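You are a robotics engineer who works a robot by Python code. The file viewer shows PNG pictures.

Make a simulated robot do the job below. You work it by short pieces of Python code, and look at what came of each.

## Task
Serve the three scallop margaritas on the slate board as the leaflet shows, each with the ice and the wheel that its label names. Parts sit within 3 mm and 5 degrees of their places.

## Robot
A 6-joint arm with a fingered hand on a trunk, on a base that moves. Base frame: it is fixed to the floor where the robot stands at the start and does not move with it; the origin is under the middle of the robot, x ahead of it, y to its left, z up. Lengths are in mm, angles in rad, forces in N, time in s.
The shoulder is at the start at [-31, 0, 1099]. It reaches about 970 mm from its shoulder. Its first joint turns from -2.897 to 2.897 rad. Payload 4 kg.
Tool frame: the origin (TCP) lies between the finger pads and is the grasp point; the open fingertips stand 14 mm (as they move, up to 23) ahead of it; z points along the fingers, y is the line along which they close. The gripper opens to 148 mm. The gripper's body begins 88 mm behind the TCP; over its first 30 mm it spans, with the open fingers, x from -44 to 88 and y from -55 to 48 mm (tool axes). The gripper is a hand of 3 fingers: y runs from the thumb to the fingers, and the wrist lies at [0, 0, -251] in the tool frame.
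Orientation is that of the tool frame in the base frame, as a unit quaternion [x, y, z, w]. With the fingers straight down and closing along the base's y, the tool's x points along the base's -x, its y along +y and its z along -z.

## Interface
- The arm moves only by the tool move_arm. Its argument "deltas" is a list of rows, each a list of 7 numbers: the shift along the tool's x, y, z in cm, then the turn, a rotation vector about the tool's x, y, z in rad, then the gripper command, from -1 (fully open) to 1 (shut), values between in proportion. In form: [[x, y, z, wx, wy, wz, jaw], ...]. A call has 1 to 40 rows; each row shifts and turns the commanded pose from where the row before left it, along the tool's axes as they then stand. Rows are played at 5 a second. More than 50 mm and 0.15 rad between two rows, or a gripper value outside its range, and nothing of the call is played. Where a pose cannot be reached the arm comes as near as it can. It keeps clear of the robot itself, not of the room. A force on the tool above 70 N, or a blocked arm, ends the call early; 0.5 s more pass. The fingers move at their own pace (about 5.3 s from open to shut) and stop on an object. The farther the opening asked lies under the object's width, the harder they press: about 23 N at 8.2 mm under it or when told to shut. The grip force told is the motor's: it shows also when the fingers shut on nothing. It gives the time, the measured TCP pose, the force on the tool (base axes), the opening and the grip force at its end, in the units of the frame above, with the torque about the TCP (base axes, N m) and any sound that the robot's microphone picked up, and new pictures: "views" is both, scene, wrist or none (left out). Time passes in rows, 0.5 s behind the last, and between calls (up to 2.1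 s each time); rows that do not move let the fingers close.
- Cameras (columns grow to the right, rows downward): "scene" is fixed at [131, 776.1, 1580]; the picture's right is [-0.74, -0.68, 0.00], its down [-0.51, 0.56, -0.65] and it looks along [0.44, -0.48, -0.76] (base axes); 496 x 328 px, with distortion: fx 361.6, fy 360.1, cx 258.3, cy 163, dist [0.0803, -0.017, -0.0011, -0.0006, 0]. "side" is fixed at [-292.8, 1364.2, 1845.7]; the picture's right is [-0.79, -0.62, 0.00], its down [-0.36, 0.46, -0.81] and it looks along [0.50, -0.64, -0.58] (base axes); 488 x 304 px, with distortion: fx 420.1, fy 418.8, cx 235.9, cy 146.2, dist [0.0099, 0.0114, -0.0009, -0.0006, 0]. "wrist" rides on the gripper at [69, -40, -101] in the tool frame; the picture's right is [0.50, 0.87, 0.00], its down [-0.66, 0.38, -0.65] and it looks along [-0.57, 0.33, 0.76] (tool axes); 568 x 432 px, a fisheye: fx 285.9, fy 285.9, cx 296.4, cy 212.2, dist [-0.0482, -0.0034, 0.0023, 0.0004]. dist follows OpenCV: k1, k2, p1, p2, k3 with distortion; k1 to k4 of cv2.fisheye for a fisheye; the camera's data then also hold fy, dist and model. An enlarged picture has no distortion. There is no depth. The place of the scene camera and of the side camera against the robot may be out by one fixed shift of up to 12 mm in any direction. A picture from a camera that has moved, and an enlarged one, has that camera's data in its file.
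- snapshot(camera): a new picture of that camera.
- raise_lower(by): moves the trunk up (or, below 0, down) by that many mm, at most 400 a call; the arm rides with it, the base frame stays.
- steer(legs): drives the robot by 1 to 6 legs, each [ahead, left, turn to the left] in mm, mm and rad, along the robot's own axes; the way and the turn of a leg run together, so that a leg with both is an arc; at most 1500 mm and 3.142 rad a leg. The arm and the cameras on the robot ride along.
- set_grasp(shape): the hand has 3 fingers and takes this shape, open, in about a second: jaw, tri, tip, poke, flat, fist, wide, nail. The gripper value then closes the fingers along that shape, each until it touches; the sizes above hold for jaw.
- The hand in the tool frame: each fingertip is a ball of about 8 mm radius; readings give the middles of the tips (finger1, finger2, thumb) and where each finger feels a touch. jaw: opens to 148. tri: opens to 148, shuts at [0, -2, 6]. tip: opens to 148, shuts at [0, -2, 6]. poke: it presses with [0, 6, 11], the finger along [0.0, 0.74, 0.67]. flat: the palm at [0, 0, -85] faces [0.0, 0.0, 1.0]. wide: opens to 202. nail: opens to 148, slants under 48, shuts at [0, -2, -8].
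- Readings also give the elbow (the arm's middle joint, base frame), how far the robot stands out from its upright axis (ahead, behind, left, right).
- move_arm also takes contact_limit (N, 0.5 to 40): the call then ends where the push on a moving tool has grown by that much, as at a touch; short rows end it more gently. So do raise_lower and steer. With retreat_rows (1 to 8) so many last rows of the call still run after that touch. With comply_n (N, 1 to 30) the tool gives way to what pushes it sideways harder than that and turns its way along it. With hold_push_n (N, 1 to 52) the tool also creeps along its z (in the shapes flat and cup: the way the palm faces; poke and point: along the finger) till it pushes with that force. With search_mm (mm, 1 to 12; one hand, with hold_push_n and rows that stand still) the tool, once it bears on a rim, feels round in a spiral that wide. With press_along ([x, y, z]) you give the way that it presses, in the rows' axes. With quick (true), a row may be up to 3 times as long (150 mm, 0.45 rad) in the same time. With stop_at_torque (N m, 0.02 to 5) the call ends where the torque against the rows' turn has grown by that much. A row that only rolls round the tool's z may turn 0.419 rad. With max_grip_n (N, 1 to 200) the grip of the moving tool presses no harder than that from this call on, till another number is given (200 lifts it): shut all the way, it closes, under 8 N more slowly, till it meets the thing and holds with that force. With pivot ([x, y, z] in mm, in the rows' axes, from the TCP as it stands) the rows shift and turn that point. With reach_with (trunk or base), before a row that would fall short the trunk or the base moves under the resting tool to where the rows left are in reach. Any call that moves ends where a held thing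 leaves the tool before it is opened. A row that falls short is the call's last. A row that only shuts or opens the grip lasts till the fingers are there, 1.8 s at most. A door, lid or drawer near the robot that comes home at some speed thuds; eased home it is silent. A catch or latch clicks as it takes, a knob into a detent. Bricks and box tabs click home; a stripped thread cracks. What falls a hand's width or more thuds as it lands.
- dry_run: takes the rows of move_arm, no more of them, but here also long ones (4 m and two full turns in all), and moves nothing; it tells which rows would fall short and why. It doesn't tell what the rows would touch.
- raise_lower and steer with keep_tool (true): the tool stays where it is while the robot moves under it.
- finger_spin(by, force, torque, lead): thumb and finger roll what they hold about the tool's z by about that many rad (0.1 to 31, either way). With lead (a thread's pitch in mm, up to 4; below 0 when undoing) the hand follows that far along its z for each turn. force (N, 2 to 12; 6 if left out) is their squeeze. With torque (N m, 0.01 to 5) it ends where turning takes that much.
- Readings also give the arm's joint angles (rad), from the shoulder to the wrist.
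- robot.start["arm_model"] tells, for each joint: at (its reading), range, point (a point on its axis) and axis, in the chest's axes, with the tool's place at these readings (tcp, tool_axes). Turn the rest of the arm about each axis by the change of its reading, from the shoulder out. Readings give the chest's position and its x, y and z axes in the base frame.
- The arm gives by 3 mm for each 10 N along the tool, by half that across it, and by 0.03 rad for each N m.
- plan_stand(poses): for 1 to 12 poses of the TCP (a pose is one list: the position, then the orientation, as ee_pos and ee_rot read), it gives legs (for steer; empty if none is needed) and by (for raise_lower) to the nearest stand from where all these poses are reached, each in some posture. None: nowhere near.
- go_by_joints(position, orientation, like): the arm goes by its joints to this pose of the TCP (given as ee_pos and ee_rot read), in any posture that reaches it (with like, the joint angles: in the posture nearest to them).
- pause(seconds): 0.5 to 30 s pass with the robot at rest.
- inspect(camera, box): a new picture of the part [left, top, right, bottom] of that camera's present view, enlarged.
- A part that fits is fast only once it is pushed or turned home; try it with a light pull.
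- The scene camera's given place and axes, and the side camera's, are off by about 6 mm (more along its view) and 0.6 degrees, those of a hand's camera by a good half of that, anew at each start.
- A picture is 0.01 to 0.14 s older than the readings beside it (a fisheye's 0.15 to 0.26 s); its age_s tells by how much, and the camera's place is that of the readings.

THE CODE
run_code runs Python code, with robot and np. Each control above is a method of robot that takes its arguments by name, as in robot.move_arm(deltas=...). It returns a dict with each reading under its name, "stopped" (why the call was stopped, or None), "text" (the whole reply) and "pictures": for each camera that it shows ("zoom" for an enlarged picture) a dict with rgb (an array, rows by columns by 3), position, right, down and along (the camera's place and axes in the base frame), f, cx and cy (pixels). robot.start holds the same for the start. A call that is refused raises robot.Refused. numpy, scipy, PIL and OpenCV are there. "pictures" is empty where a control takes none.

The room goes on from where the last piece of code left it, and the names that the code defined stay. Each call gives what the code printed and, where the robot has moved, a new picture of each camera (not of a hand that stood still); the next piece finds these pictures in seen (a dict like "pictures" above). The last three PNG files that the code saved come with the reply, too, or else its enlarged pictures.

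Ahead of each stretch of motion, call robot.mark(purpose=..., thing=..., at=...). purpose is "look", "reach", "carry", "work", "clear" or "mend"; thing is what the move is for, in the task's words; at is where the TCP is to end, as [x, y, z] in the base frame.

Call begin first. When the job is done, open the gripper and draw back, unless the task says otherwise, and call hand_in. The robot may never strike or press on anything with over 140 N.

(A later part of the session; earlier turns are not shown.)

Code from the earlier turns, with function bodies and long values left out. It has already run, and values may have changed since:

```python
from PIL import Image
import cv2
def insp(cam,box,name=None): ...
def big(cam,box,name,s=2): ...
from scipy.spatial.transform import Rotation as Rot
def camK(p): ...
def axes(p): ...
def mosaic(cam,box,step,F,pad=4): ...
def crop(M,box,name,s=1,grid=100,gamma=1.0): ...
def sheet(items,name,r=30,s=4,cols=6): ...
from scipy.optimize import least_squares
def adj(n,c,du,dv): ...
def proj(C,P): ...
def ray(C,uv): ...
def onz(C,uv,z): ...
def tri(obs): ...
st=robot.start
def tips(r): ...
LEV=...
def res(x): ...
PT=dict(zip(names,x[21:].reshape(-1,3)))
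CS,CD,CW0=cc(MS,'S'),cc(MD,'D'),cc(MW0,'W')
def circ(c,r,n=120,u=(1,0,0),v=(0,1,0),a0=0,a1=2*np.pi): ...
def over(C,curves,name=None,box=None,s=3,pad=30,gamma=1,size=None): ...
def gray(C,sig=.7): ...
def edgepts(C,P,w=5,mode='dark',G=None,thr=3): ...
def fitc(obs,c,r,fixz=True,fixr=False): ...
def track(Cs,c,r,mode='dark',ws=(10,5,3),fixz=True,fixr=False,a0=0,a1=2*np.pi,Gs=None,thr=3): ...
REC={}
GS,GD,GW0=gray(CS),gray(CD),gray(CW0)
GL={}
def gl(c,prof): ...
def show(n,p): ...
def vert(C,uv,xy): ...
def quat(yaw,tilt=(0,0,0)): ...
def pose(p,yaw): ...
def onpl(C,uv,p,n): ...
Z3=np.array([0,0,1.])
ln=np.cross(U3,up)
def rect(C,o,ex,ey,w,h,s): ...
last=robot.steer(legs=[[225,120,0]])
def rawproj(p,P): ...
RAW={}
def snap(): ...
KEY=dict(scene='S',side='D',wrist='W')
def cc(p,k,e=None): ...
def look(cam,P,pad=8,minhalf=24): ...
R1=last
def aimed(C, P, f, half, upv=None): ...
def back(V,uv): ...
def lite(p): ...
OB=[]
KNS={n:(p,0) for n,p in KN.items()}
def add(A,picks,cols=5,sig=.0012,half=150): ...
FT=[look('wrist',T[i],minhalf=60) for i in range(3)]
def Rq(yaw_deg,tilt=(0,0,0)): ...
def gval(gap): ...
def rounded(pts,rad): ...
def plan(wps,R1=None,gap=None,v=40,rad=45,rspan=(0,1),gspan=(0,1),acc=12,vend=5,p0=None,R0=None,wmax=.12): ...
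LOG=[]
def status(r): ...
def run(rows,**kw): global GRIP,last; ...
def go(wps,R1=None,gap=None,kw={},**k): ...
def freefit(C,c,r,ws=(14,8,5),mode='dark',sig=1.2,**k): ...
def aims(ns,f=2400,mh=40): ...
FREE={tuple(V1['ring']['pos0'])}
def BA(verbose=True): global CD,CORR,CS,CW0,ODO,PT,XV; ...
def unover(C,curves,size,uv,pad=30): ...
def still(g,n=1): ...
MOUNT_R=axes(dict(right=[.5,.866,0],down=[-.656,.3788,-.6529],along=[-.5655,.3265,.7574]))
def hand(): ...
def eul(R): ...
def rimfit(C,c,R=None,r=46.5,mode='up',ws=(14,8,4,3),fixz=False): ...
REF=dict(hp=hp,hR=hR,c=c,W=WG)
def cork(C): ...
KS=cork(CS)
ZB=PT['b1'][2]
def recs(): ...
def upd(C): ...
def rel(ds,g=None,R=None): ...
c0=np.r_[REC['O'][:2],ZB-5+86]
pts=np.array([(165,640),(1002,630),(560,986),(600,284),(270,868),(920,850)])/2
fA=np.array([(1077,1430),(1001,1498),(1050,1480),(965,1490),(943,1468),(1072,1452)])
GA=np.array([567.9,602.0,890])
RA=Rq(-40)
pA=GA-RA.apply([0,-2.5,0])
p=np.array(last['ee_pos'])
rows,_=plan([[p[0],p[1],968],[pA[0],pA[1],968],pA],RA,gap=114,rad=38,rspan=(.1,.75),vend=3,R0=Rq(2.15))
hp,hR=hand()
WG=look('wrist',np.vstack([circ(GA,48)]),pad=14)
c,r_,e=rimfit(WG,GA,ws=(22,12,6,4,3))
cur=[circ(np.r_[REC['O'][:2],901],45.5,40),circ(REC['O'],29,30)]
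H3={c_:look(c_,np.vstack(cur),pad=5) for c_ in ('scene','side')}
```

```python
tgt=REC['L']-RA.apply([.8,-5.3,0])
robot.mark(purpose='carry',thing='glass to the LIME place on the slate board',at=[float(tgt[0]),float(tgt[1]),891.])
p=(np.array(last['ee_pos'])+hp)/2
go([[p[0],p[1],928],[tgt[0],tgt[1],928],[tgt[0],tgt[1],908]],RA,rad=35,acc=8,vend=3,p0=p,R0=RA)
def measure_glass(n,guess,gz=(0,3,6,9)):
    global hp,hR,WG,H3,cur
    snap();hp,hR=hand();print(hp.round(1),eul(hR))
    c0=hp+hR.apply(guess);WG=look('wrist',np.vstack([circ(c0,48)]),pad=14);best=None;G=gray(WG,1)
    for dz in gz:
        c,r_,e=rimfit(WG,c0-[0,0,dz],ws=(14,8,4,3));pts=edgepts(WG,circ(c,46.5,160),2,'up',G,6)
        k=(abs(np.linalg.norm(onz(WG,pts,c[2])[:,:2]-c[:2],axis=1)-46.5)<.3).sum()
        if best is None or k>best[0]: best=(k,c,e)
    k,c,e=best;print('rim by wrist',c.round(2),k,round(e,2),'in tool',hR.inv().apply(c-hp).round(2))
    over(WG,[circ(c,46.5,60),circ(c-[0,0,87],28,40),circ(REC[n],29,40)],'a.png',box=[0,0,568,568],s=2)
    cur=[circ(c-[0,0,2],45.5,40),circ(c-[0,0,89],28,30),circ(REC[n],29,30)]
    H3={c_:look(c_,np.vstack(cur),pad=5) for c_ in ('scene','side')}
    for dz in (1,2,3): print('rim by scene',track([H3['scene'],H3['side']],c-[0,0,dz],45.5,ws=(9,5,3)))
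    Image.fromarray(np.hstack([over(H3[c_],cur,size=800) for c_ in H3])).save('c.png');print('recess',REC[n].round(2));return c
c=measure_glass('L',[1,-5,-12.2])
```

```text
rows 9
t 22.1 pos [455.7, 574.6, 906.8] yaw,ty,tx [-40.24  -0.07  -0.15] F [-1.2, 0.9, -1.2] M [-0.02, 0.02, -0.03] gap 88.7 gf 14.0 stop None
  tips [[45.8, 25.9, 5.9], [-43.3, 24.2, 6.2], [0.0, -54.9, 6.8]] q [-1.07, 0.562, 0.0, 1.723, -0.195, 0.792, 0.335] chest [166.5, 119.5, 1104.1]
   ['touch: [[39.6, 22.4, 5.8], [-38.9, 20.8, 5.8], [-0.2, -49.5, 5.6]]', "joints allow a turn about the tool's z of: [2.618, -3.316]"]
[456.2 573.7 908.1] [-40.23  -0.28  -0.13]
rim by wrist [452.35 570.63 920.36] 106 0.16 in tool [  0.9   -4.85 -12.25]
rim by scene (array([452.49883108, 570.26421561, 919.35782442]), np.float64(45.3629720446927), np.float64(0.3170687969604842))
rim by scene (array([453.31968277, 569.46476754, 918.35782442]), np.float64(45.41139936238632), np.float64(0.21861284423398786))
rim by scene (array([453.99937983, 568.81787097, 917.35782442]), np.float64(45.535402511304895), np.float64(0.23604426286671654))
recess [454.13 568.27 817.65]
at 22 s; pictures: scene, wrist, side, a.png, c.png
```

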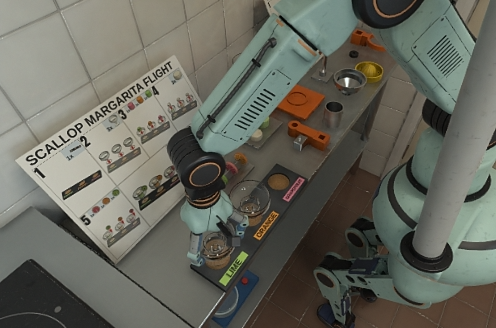

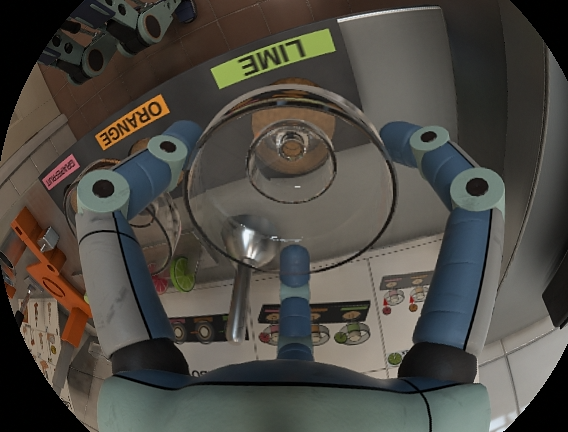

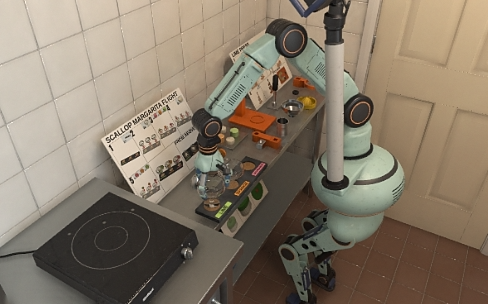

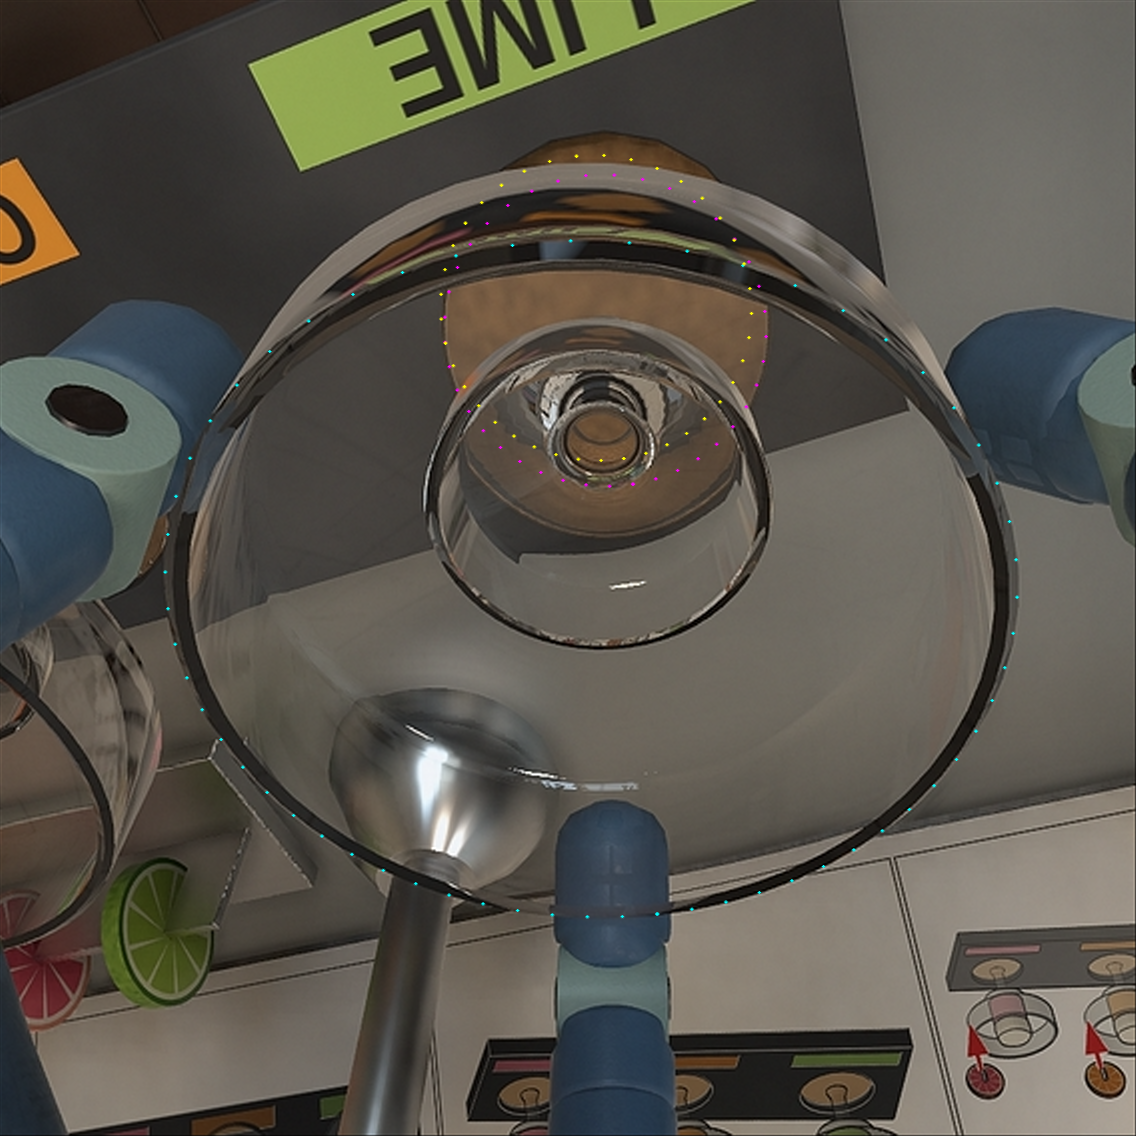

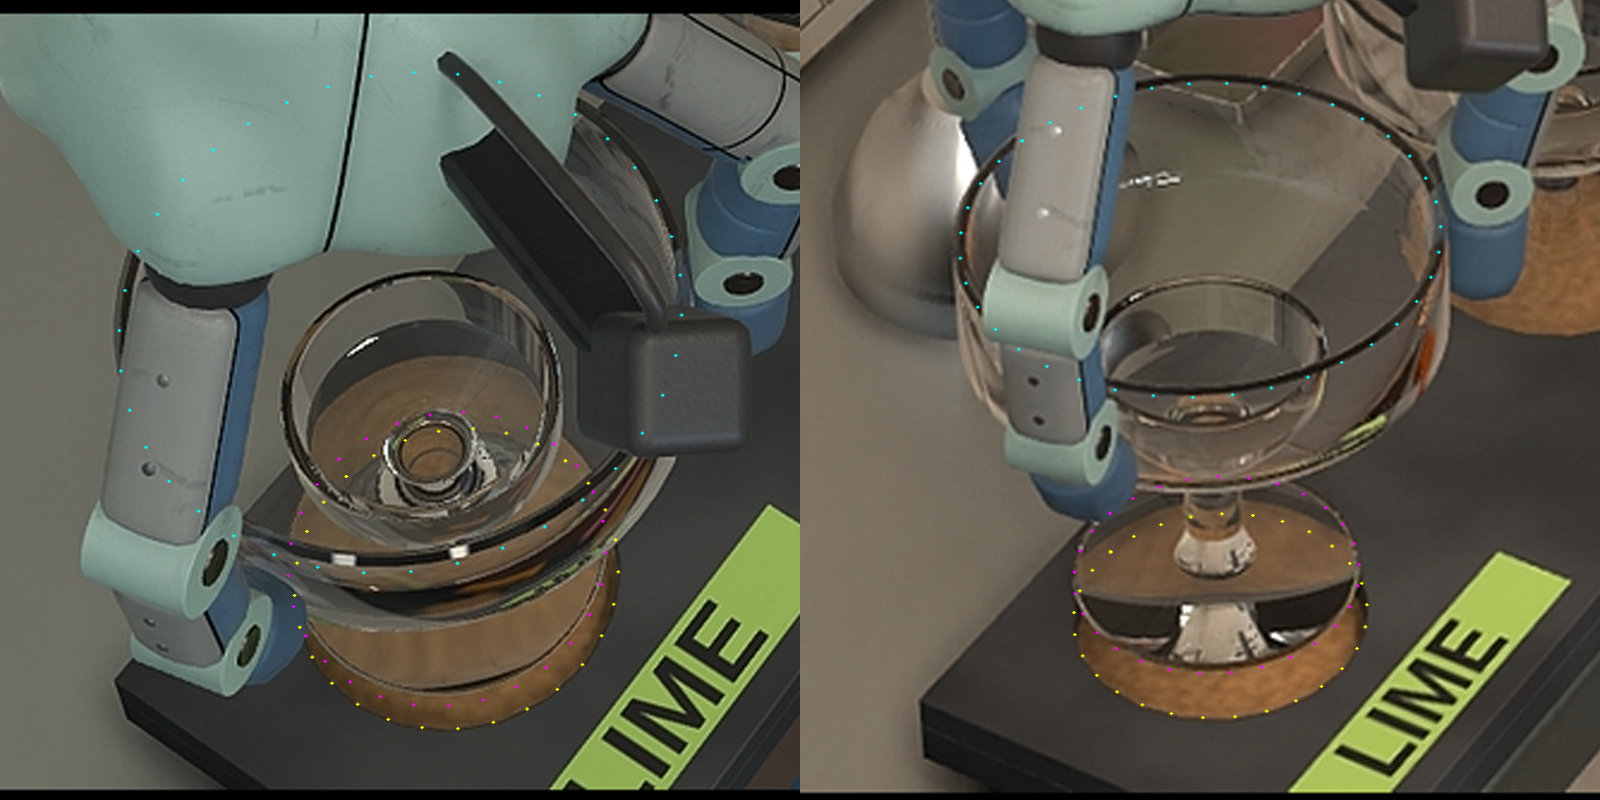

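```python
for n,s_,d_ in [('O1',(1477.5,1418),(888.5,1181)),('O2',(1513.5,1439.5),(914,1190)),('O3',(1629,1285),(980,1111)),('O4',(1594.5,1266),(956,1102))]:
    PT[n]=onz(CS,s_,ZB);LEV[-1].append(n);OB.append((n,lite(CS),np.array(s_,float),1/2170,0))
A4=aims(['L1','L2','L3','L4','O1','O2','O3','O4','G2','G3','b3','r2','hole','sq','cup'])
sheet([(n,A4[n],(150,150)) for n in A4],'b.png',r=150,s=1,cols=5)
it=[(o[0]+o[1]['k'],dict(S=CS,D=CD)[o[1]['k']],o[2]) for o in OB if o[0][0] in 'LOGb' and o[1]['k'] in 'SD']
sheet(it,'c.png',r=14,s=6,cols=8)
```

```text
at 22 s; pictures: b.png, c.png
```

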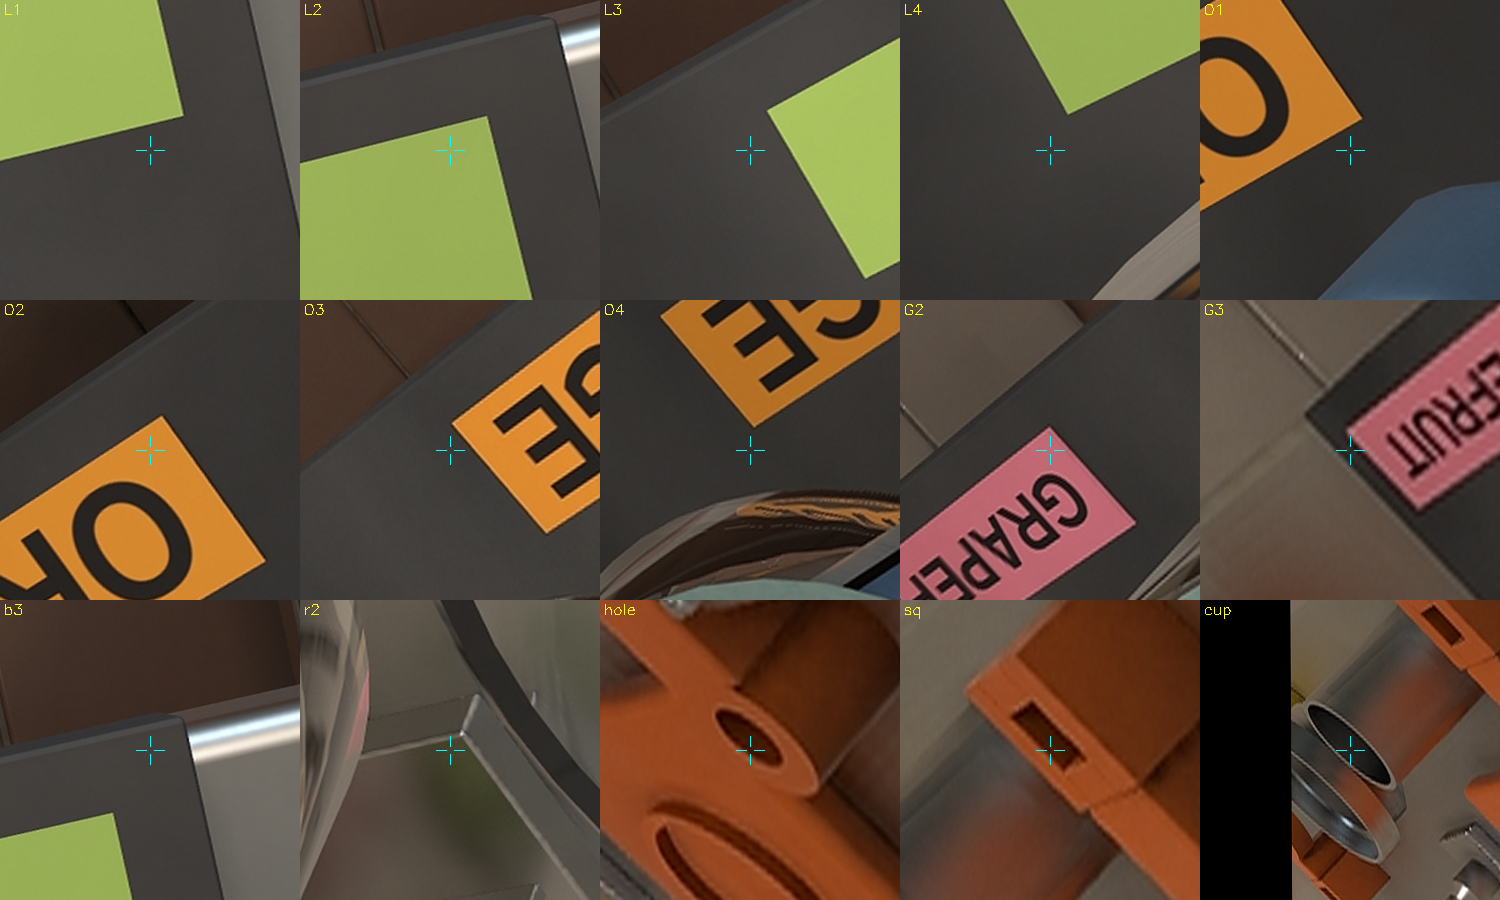

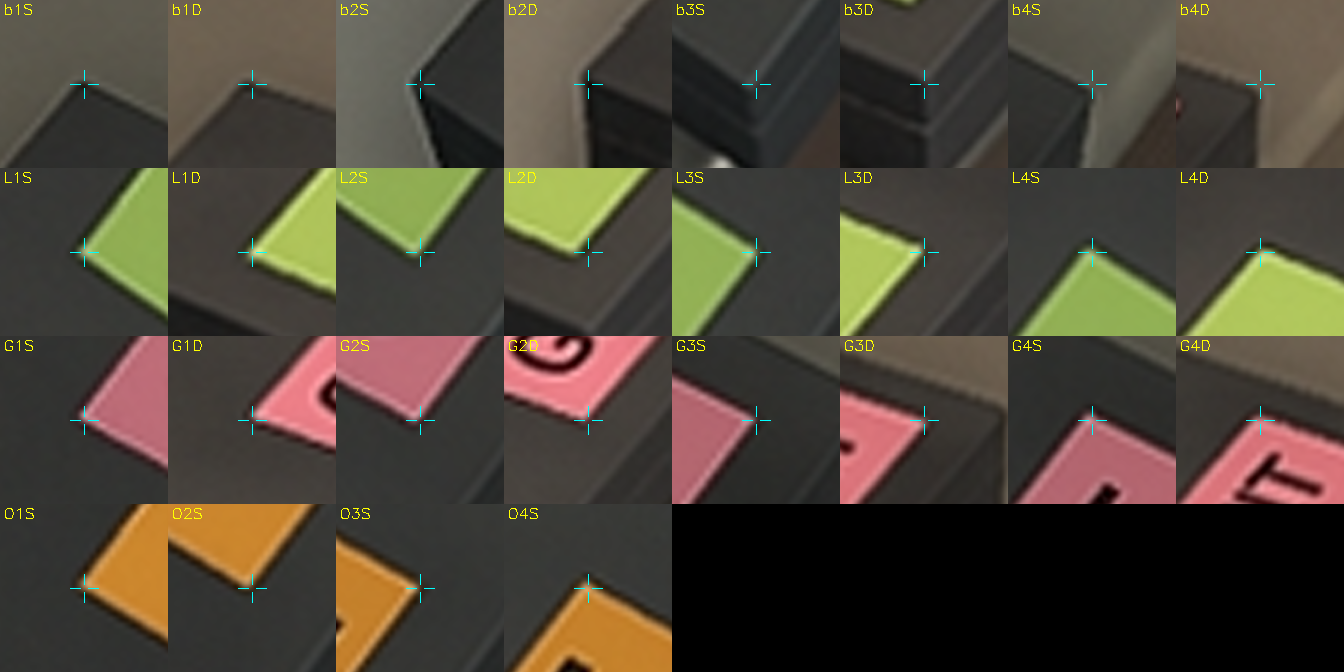

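```python
pk=dict(L1=(184,116),L2=(487,116),L3=(767,110),L4=(1068,114),O1=(1362,119),O2=(162,416),O3=(452,424),O4=(754,427),G2=(1049,426),G3=(1346,430),hole=(750,737),sq=(1047,737),cup=(1351,745))
def resect(A,picks,half=150):
    ns=list(picks);C=A[ns[0]]['src'];R0=C['Rraw']
    d=np.array([ray(A[n],np.array(picks[n],float)%(2*half)) for n in ns]);P=np.array([PT[n] for n in ns])
    def f(x):
        q=P-C['position']-x[:3];q/=np.linalg.norm(q,axis=1,keepdims=True)
        return np.r_[((q-Rot.from_rotvec(x[3:]).apply(d))/.001).ravel(),x[:3]/3,x[3:]/.004]
    s=least_squares(f,np.zeros(6),x_scale='jac',loss='soft_l1');print('resect',s.x.round(4),'cost',round(s.cost,1));return s.x
def shifted(C,x):
    d=dict(C);d['position']=C['position']+x[:3];d['R']=Rot.from_rotvec(x[3:]).as_matrix()@C['R'];return d
x=resect(A4,pk)
print(rimfit(shifted(WG,x),c+x[:3],ws=(8,4,3)))
add(A4,pk)
BA();ZB=PT['b1'][2];recs()
print(rimfit(upd(WG),c+x[:3],ws=(12,8,4,3)))
for z in (917.5,918.5,919.5): print('rim by scene',track([upd(H3['scene']),upd(H3['side'])],np.r_[c[:2],z],45.5,ws=(9,5,3)))
print(robot.snapshot(camera='wrist')['pictures']['wrist']['position'],RAW['wrist']['position'],RAW['wrist']['age_s'])
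```

```text
resect [ 1.9991 -2.6724 -0.861  -0.0022 -0.003   0.0011] cost 4.9
(array([454.56528495, 567.85100133, 919.94810221]), 46.5, np.float64(0.13587201310799557))
cost 46.2 n 130 bad []
W [ 1.0454  3.3881 -2.374   0.004  -0.0074 -0.0019] sd [0.6807 0.6699 0.6886 0.0017 0.0011 0.001 ] odo [ 0.9245 -0.1386 -0.0008] [0.7259 1.2973 0.0017] ptsd [0.6  0.73 0.94]
  view [ 322. -131. 1148.] [-0.2256 -0.2449  0.2829  0.0014 -0.0005 -0.0002]
  view [ 377.  588. 1008.] [-0.3674  0.3882  0.3744 -0.0009 -0.0002 -0.0007]
  view [ 399.  398. 1016.] [ 0.8376  0.2637 -0.7762 -0.0004  0.0008  0.0006]
  view [ 552.  -10. 1147.] [ 1.915  -6.244  -3.4349  0.0008 -0.0048 -0.0028]
  view [ 553.  -10. 1147.] [ 0.0323 -0.4674  0.0397  0.0004  0.      0.    ]
  view [ 624. -290. 1041.] [-0.2532  0.1571  0.0239 -0.0003 -0.0005  0.0002]
b1 [533.9 268.9 816.9] [ 0.1  2.1 -0.7]
b3 [385.5 612.3 816.8] [-0.5  3.5 -0.8]
t1 [613.8 256.4 809.2] [ 0.3  2.2 -0.5]
iceG [670.2 172.7 837.8] [ 0.4  1.9 -0.3]
l2 [730.3 -78.3 810.7] [ 0.4  1.4 -0.1]
l5 [ 782.4 -485.3  805.9] [-1.   3.3  1.9]
r1 [579.2 310.5 805.3] [ 0.2  2.3 -0.6]
post [ 750.6   27.4 1066.1] [0.6 1.4 0.2]
L [453.78 571.65 816.94]
O [471.76 442.44 816.94]
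G [489.71 313.26 816.94]
(array([454.04365533, 571.3124656 , 920.38802813]), 46.5, np.float64(0.1318284522532167))
rim by scene (array([453.36910508, 572.39927545, 917.5       ]), np.float64(45.618890671972004), np.float64(0.2050653875557984))
rim by scene (array([452.63073778, 573.12127409, 918.5       ]), np.float64(45.536505578828574), np.float64(0.31573158598294526))
rim by scene (array([451.77025461, 574.01908005, 919.5       ]), np.float64(45.58628824544843), np.float64(0.26127647532304366))
[ 377.4  588.5 1008. ] [ 377.4  588.5 1008. ] 0.194
at 22 s; pictures: none, as the robot has not moved
```

```python
run(rel([[0,0,-5],[0,0,-5],[0,0,-3],[0,0,-3],[0,0,-2],[0,0,-2],[0,0,-2]]),contact_limit=3.5)
def check_glass(n,z=900.3):
    cur=[circ(np.r_[REC[n][:2],z],45.5,40),circ(REC[n],29,30)]
    H={c_:look(c_,np.vstack(cur),pad=5) for c_ in ('scene','side')}
    print(n,track([H['scene'],H['side']],np.r_[REC[n][:2],z],45.5,ws=(9,5,3)),REC[n])
    Image.fromarray(np.hstack([over(H[c_],cur,size=700) for c_ in H])).save('c.png')
check_glass('L')
snap();hp,hR=hand();print(hp,eul(hR))
A5=aims(list(pk));sheet([(n,A5[n],(150,150)) for n in A5],'b.png',r=150,s=1,cols=5)
```

```text
t 23.9 pos [455.9, 574.5, 890.9] yaw,ty,tx [-40.24   0.    -0.  ] F [-1.0, -0.8, -0.4] M [-0.02, 0.01, -0.02] gap 88.6 gf 13.9 stop stopped in row 6: the force on the tool changed by as much as was asked; the commanded pose now lies on the row's line, as far along as the tool got
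  tips [[43.9, 24.3, 5.9], [-43.6, 23.6, 5.9], [0.0, -54.9, 6.8]] q [-1.065, 0.592, 0.0, 1.73, -0.201, 0.756, 0.34] chest [166.3, 119.3, 1104.1]
   ['touch: [[39.8, 23.6, 6.0], [-39.2, 22.3, 6.0], [-0.5, -50.3, 6.6]]', "joints allow a turn about the tool's z of: [2.618, -3.316]", "stopped in row 6: the force on the tool changed by as much as was asked; the commanded pose now lies on the row's line, as far along as the tool got"]
L (array([453.62849746, 572.37931818, 900.3       ]), np.float64(45.553077220868985), np.float64(0.29550159935077147)) [453.78396939 571.6524996  816.93630661]
[456.69894892 571.90841033 891.00193686] [-40.29  -0.21  -0.05]
at 24 s; pictures: scene, wrist, side, c.png, b.png
```

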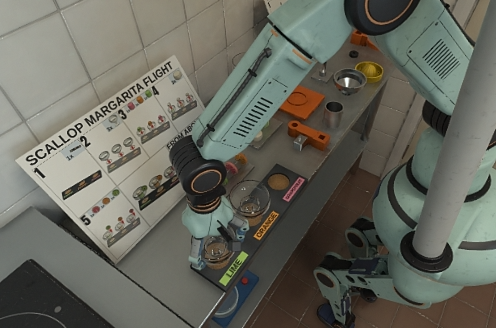

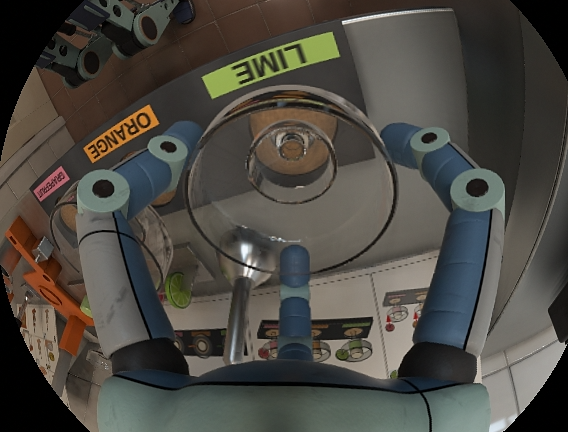

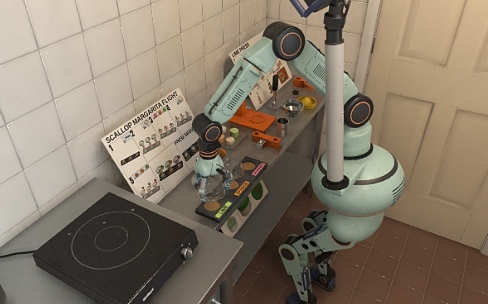

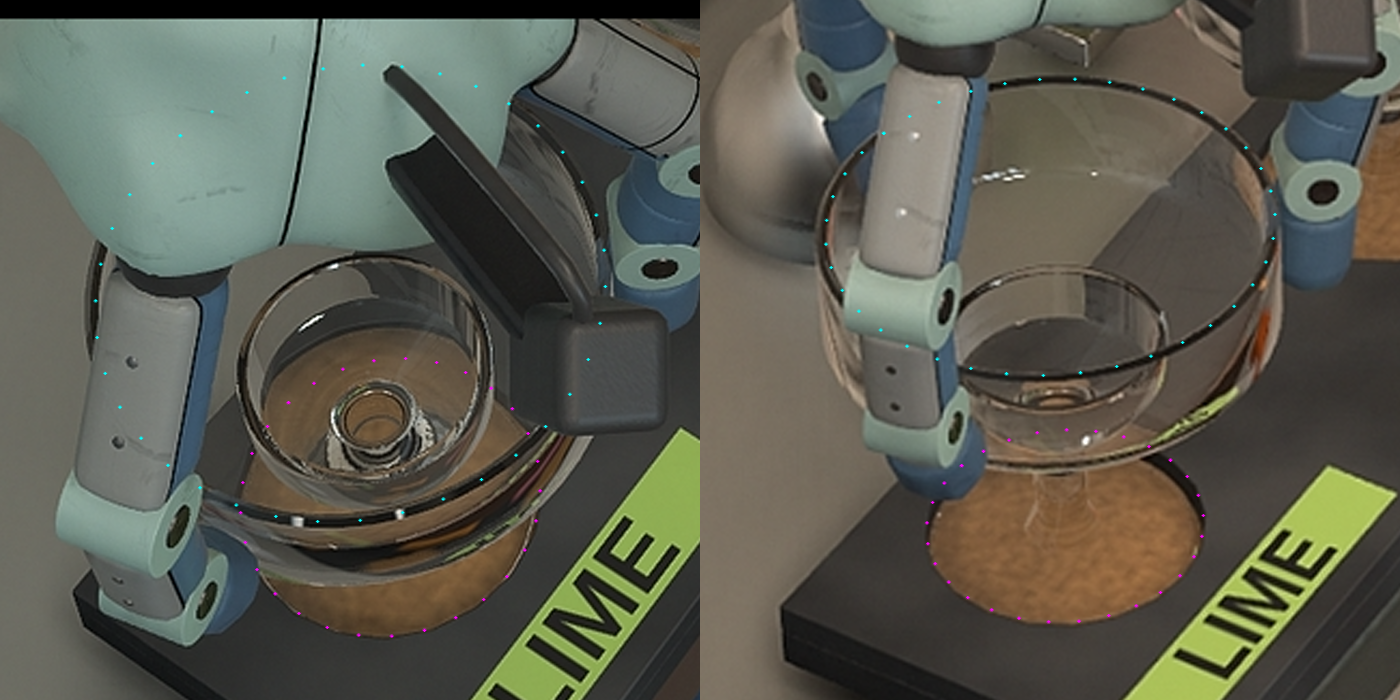

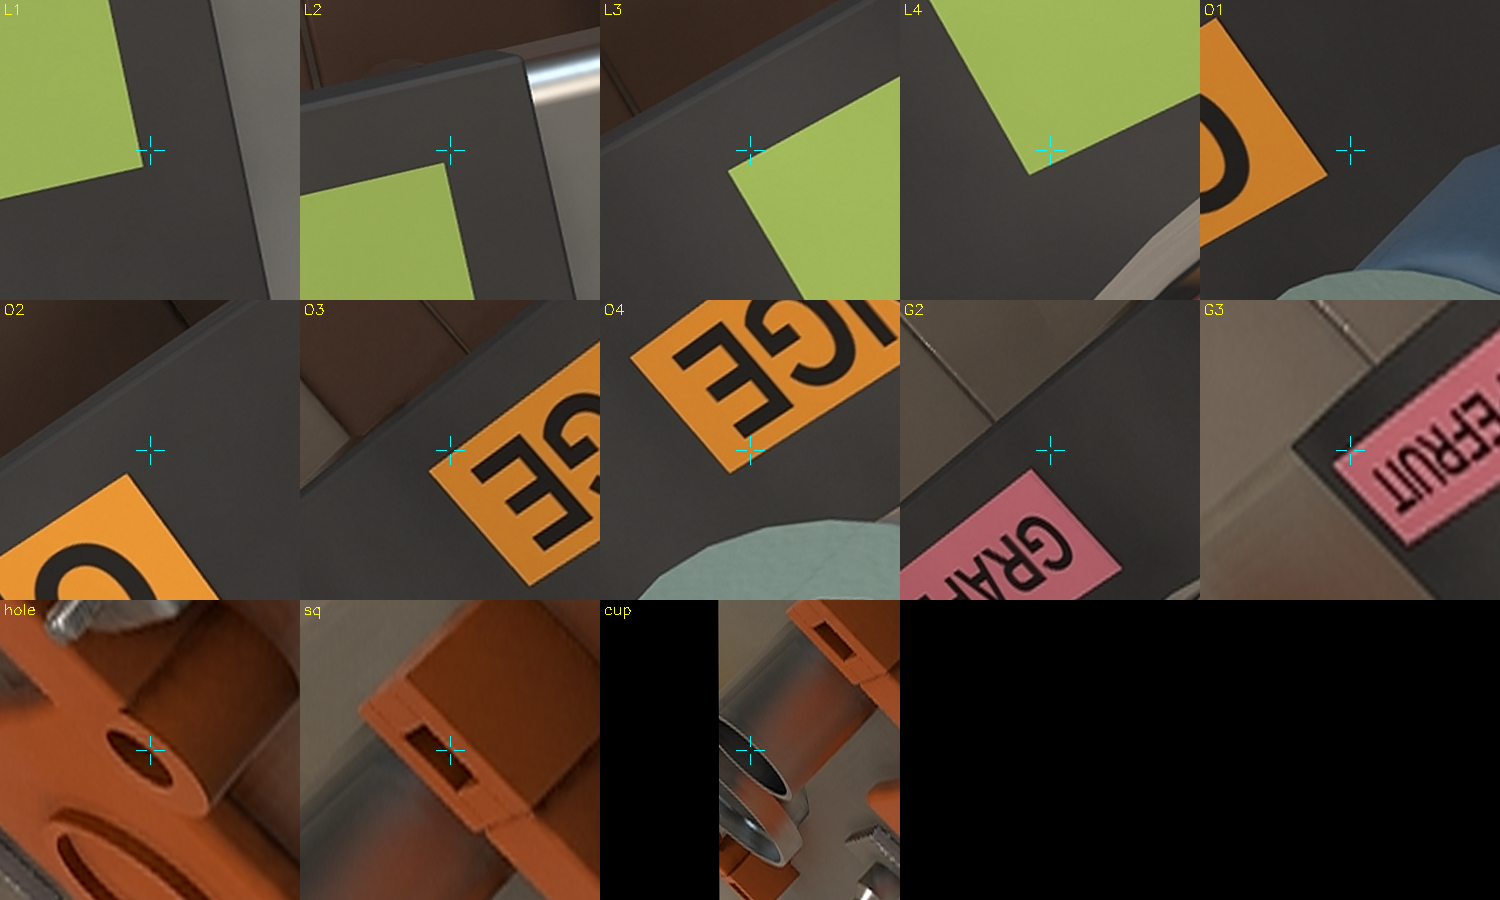

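```python
add(A5,dict(L1=(143,166),L2=(444,163),L3=(728,171),L4=(1029,175),O1=(1328,175),O2=(127,474),O3=(429,471),O4=(730,473),G2=(1031,469),G3=(1333,463),hole=(140,759),sq=(440,759)))
MOUNT_P=np.array([68.7,-40.3,-100.7])
EES=[np.array(r_['ee_pos']) for r_ in [st,R1]+LOG]
def avgpos(pos,Rraw):
    off=Rraw@MOUNT_R.T@MOUNT_P;k=int(np.argmin([np.linalg.norm(e+off-pos) for e in EES]));return (pos+EES[k]+off)/2
for o in OB:
    if o[1]['k']=='W' and not o[0].startswith('TW') and tuple(o[1]['pos0']) not in FREE and o[4]==1 and not o[1].get('avg'):
        o[1]['pos0']=avgpos(np.array(o[1]['pos0']),o[1]['Rraw']);o[1]['avg']=1
p_=FT[0];R_=p_['Rraw']@MOUNT_R.T
for i,t_ in enumerate([[71,41,6],[-71,41,6],[0,-82,6]]): KNS['TW%d'%i]=(p_['pos0']+R_@(np.array(t_)-MOUNT_P),1)
BA.__code__=BA.__code__.replace(co_consts=tuple((.7,.7,.7,.0012,.0012,.0012) if c_==(.4,.4,.4,.001,.001,.001) else c_ for c_ in BA.__code__.co_consts));print([c_ for c_ in BA.__code__.co_consts if isinstance(c_,tuple)])
BA();ZB=PT['b1'][2];recs()
def look(cam,P,pad=8,minhalf=24):
    raw=RAW[cam];uv=rawproj(raw,P);h,w=raw['rgb'].shape[:2]
    c=(uv.min(0)+uv.max(0))/2;hs=np.maximum((uv.max(0)-uv.min(0))/2+pad,minhalf)
    box=[int(max(0,c[0]-hs[0])),int(max(0,c[1]-hs[1])),int(min(w,c[0]+hs[0])),int(min(h,c[1]+hs[1]))]
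    p=insp(cam,box);p['Rraw']=axes(raw)
    if cam=='wrist': p['pos0']=(np.array(p['position'])+np.array(last['ee_pos'])+p['Rraw']@MOUNT_R.T@MOUNT_P)/2;p['avg']=1
    return cc(p,KEY[cam])
def hand():
    p=RAW['wrist'];R=axes(p)@MOUNT_R.T;return (np.array(p['position'])-R@MOUNT_P+last['ee_pos'])/2,Rot.from_matrix(R)
ZT=ZB-16
U=np.array(PT['L1'][:2]-PT['G4'][:2])+np.array(PT['L2'][:2]-PT['G3'][:2]);U/=np.linalg.norm(U);TH=np.degrees(np.arctan2(-U[0],U[1]));print('yaw',TH);N=np.array([U[1],-U[0]]);U3=np.r_[U,0];N3=np.r_[N,0]
GB,rs,e=track([CS,CD,CW0],np.array([855,44,ZT+88.5]),45.5,Gs=[GS,GD,GW0],fixz=False);show('B',GB);print(rs,e)
for n,uv in [('wall1',(1333,495)),('wall2',(1180,622))]: show(n,onz(CS,uv,ZT))
for n,uv in [('wallW1',(700,1157)),('wallW2',(1300,1283))]: show(n,onz(CW0,uv,ZT))
show('post',PT['post']);show('l2',PT['l2'])
for n,uv in [('TR',(556,540))]: show(n,onpl(CD,uv,PT['l1'],ln))
for n,uv in [('TL2',(857,333))]: show(n,onpl(CD,uv,PT['l2'],ln))
def nu(n,u,z): return N3*n+U3*u+Z3*z
pp=PT['post']
def sq(c,h,z): return np.vstack([np.linspace(np.r_[c[:2],z]+h*(N3*a+U3*b),np.r_[c[:2],z]+h*(N3*c_+U3*d),5) for a,b,c_,d in [(1,1,1,-1),(1,-1,-1,-1),(-1,-1,-1,1),(-1,1,1,1)]])
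over(CS,[sq(pp,12,1012),sq(pp,9,1045),sq(pp,19,915)],'a.png',size=800)
e0=np.array(st['ee_pos'])
over(CD,[circ(e0+[0,0,h],r_,40) for h,r_ in [(100,50),(140,38),(165,32),(190,42),(251,50)]],'b.png',size=900)
```

```text
[('axis', 'keepdims'), (0.7, 0.7, 0.7, 0.0012, 0.0012, 0.0012), ('x_scale',), ('rcond',), ('S', 'D', 'W'), ('b1', 'b3', 't1', 'iceG', 'l2', 'l5', 'r1', 'post'), (False,)]
cost 44.1 n 142 bad []
W [ 0.5449  2.756  -2.4867  0.002  -0.0057 -0.002 ] sd [0.7999 0.7317 0.754  0.0017 0.0012 0.0011] odo [ 0.8201  0.0646 -0.0009] [0.8469 1.4156 0.0018] ptsd [0.69 0.86 0.99]
  view [ 322. -131. 1148.] [-0.5726 -0.2174  0.3802  0.0012 -0.0004  0.0001]
  view [ 377.  588. 1008.] [-0.4456  1.6165 -0.6835 -0.0008 -0.0005 -0.0005]
  view [378. 587. 991.] [ 0.1469 -1.4573  1.2593  0.0003  0.0006 -0.0005]
  view [ 399.  399. 1016.] [ 0.6457  0.4523 -1.2749 -0.0002 -0.0004  0.0003]
  view [ 552.  -10. 1147.] [ 1.3919 -5.0574 -3.6212  0.0032 -0.0033 -0.0015]
  view [ 553.  -10. 1147.] [ 0.4818 -0.6903  0.4323  0.0003  0.0002  0.    ]
  view [ 624. -290. 1041.] [-0.2156  0.5204 -0.3026 -0.0005 -0.      0.0004]
b1 [533.6 269.  818.1] [-0.3  0.1  1.2]
b3 [385.1 612.1 818.1] [-0.4 -0.3  1.3]
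t1 [613.6 256.6 810.2] [-0.2  0.2  1. ]
iceG [670.  172.8 838.7] [-0.2  0.1  0.9]
l2 [730.2 -77.9 811.3] [-0.1  0.4  0.5]
l5 [ 782.8 -484.7  805.8] [ 0.4  0.6 -0.1]
r1 [579.  310.7 806.4] [-0.2  0.1  1.1]
post [ 750.6   27.  1066.6] [-0.  -0.4  0.5]
L [453.46 571.41 818.13]
O [471.46 442.32 818.13]
G [489.41 313.33 818.13]
yaw 7.947765178546496
B [856.9  44.2 888.5] n,u= 854.8 -74.7
45.80358265188352 0.22490936528031114
wall1 [900.6  87.3 802.1] n,u= 904.0 -38.0
wall2 [883.2 222.8 802.1] n,u= 905.6 98.5
wallW1 [912.3 -23.8 802.1] n,u= 900.3 -149.7
wallW2 [866.6 300.1 802.1] n,u= 899.8 177.4
post [ 750.6   27.  1066.6] n,u= 747.1 -77.1
l2 [730.2 -77.9 811.3] n,u= 712.4 -178.1
TR [ 821.1  334.  1063.7] n,u= 859.4 217.3
TL2 [ 874.6  -48.1 1066.6] n,u= 859.5 -168.6
at 24 s; pictures: a.png, b.png
```

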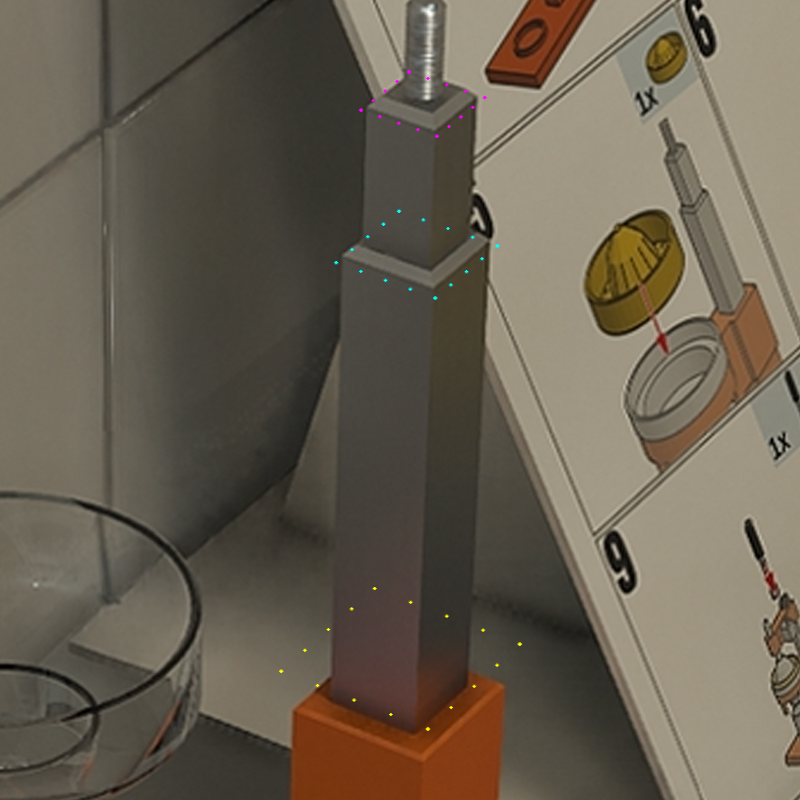

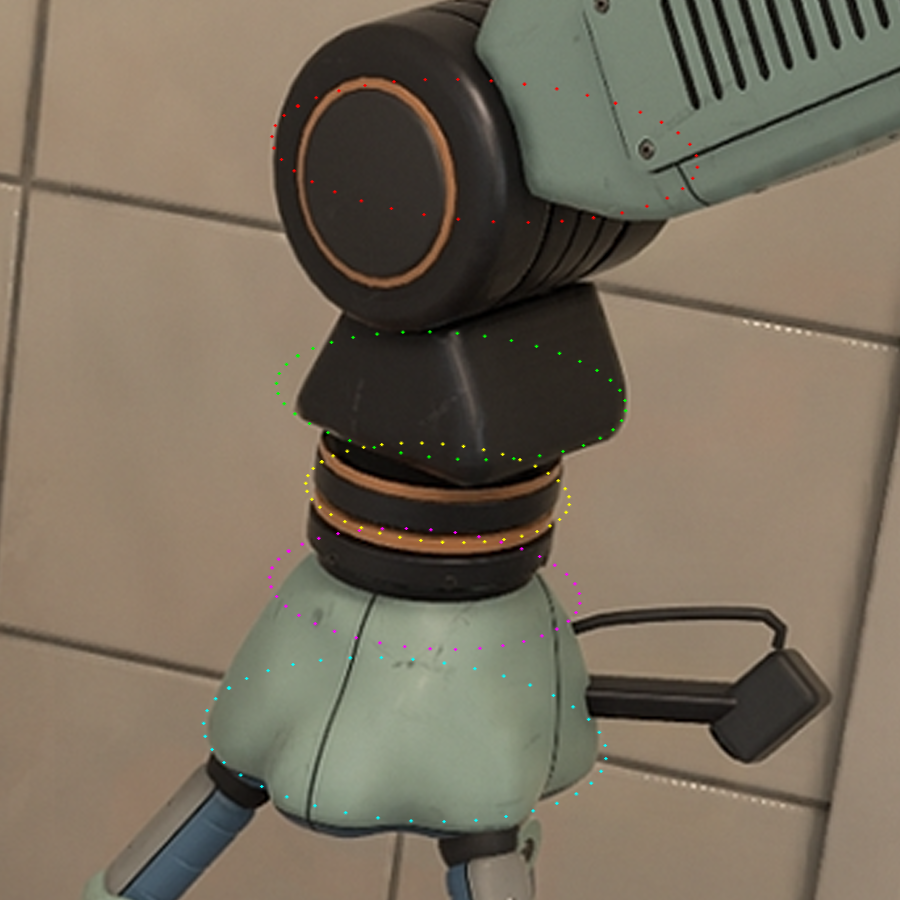

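```python
RB=Rq(TH-90,tilt=-U3*np.radians(5));print(RB.apply([0,0,-1])@N3,RB.apply([0,1,0]))
pB=nu(852.5,-74.7,922)
p=np.array(last['ee_pos'])
robot.mark(purpose='clear',thing='glass on the LIME place',at=[456.,574.,960.])
run(still(gval(110),1))
rows,poses=plan([[p[0],p[1],968],nu(690,140,968),nu(850,25,945),pB],RB,gap=108,rad=[45,70,50],rspan=(.12,.7),vend=3,acc=9,R0=RA*Rot.from_euler('z',.003))
d=robot.dry_run(deltas=rows);print(d['text'])
robot.mark(purpose='reach',thing='glass behind the lime press',at=[855.,44.,880.])
run(rows+still(rows[-1][6],1))
snap();hp,hR=hand();show('hand',hp)
WG=look('wrist',np.vstack([circ(GB,48)]),pad=14)
c,r_,e=rimfit(WG,GB+[0,0,2],ws=(18,12,6,4,3));show('rim',c);print(e)
over(WG,[circ(c,46.5,60),circ(c-[0,0,87],28,40),np.linspace(nu(902,-150,ZT),nu(902,0,ZT),30)],'a.png',box=[0,0,568,568],s=2)
T=tips(last);H={c_:look(c_,np.vstack([T-[0,0,60],T+[0,0,200],PT['post']]),pad=8) for c_ in ('scene','side')}
Image.fromarray(np.vstack([cv2.resize(H[c_]['rgb'],(992,640),interpolation=cv2.INTER_CUBIC) for c_ in H])).save('c.png')
```

```text
-0.08715574274765815 [0.98662579 0.13774409 0.08715574]
t 25.1 pos [456.0, 574.5, 890.7] yaw,ty,tx [-40.24   0.    -0.  ] F [0.3, 0.1, 0.4] M [0.0, -0.02, -0.02] gap 109.1 gf 0.1 stop None
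  tips [[54.7, 32.0, 5.9], [-55.5, 31.3, 5.5], [-0.2, -63.0, 6.0]] q [-1.065, 0.592, 0.0, 1.73, -0.201, 0.754, 0.339] chest [166.4, 119.3, 1104.1]
   ['mean force: [-0.02, 0.13, 0.37]', "joints allow a turn about the tool's z of: [2.618, -3.316]"]
every row is in reach
fingertips at the last pose, as now bent (base frame): [[880.0, 101.0, 919.0], [894.0, -8.0, 919.0], [794.0, 34.0, 911.0]]
t 30.1 pos [855.9, 41.7, 922.7] yaw,ty,tx [-81.93  -4.99   0.68] F [-0.5, 0.0, 0.2] M [0.0, -0.01, -0.03] gap 109.1 gf 0.0 stop None
  tips [[53.8, 31.9, 5.9], [-53.7, 31.2, 6.5], [-0.2, -62.4, 5.9]] q [0.131, 0.757, 0.0, 1.141, 0.052, 1.004, -0.293] chest [166.4, 119.2, 1104.2]
   ["joints allow a turn about the tool's z of: [3.316, -2.618]"]
hand [855.6  41.8 921.9] n,u= 853.2 -76.9
rim [854.4  42.7 890.5] n,u= 852.1 -75.9
0.11754806320258382
at 30 s; pictures: scene, wrist, side, a.png, c.png
```

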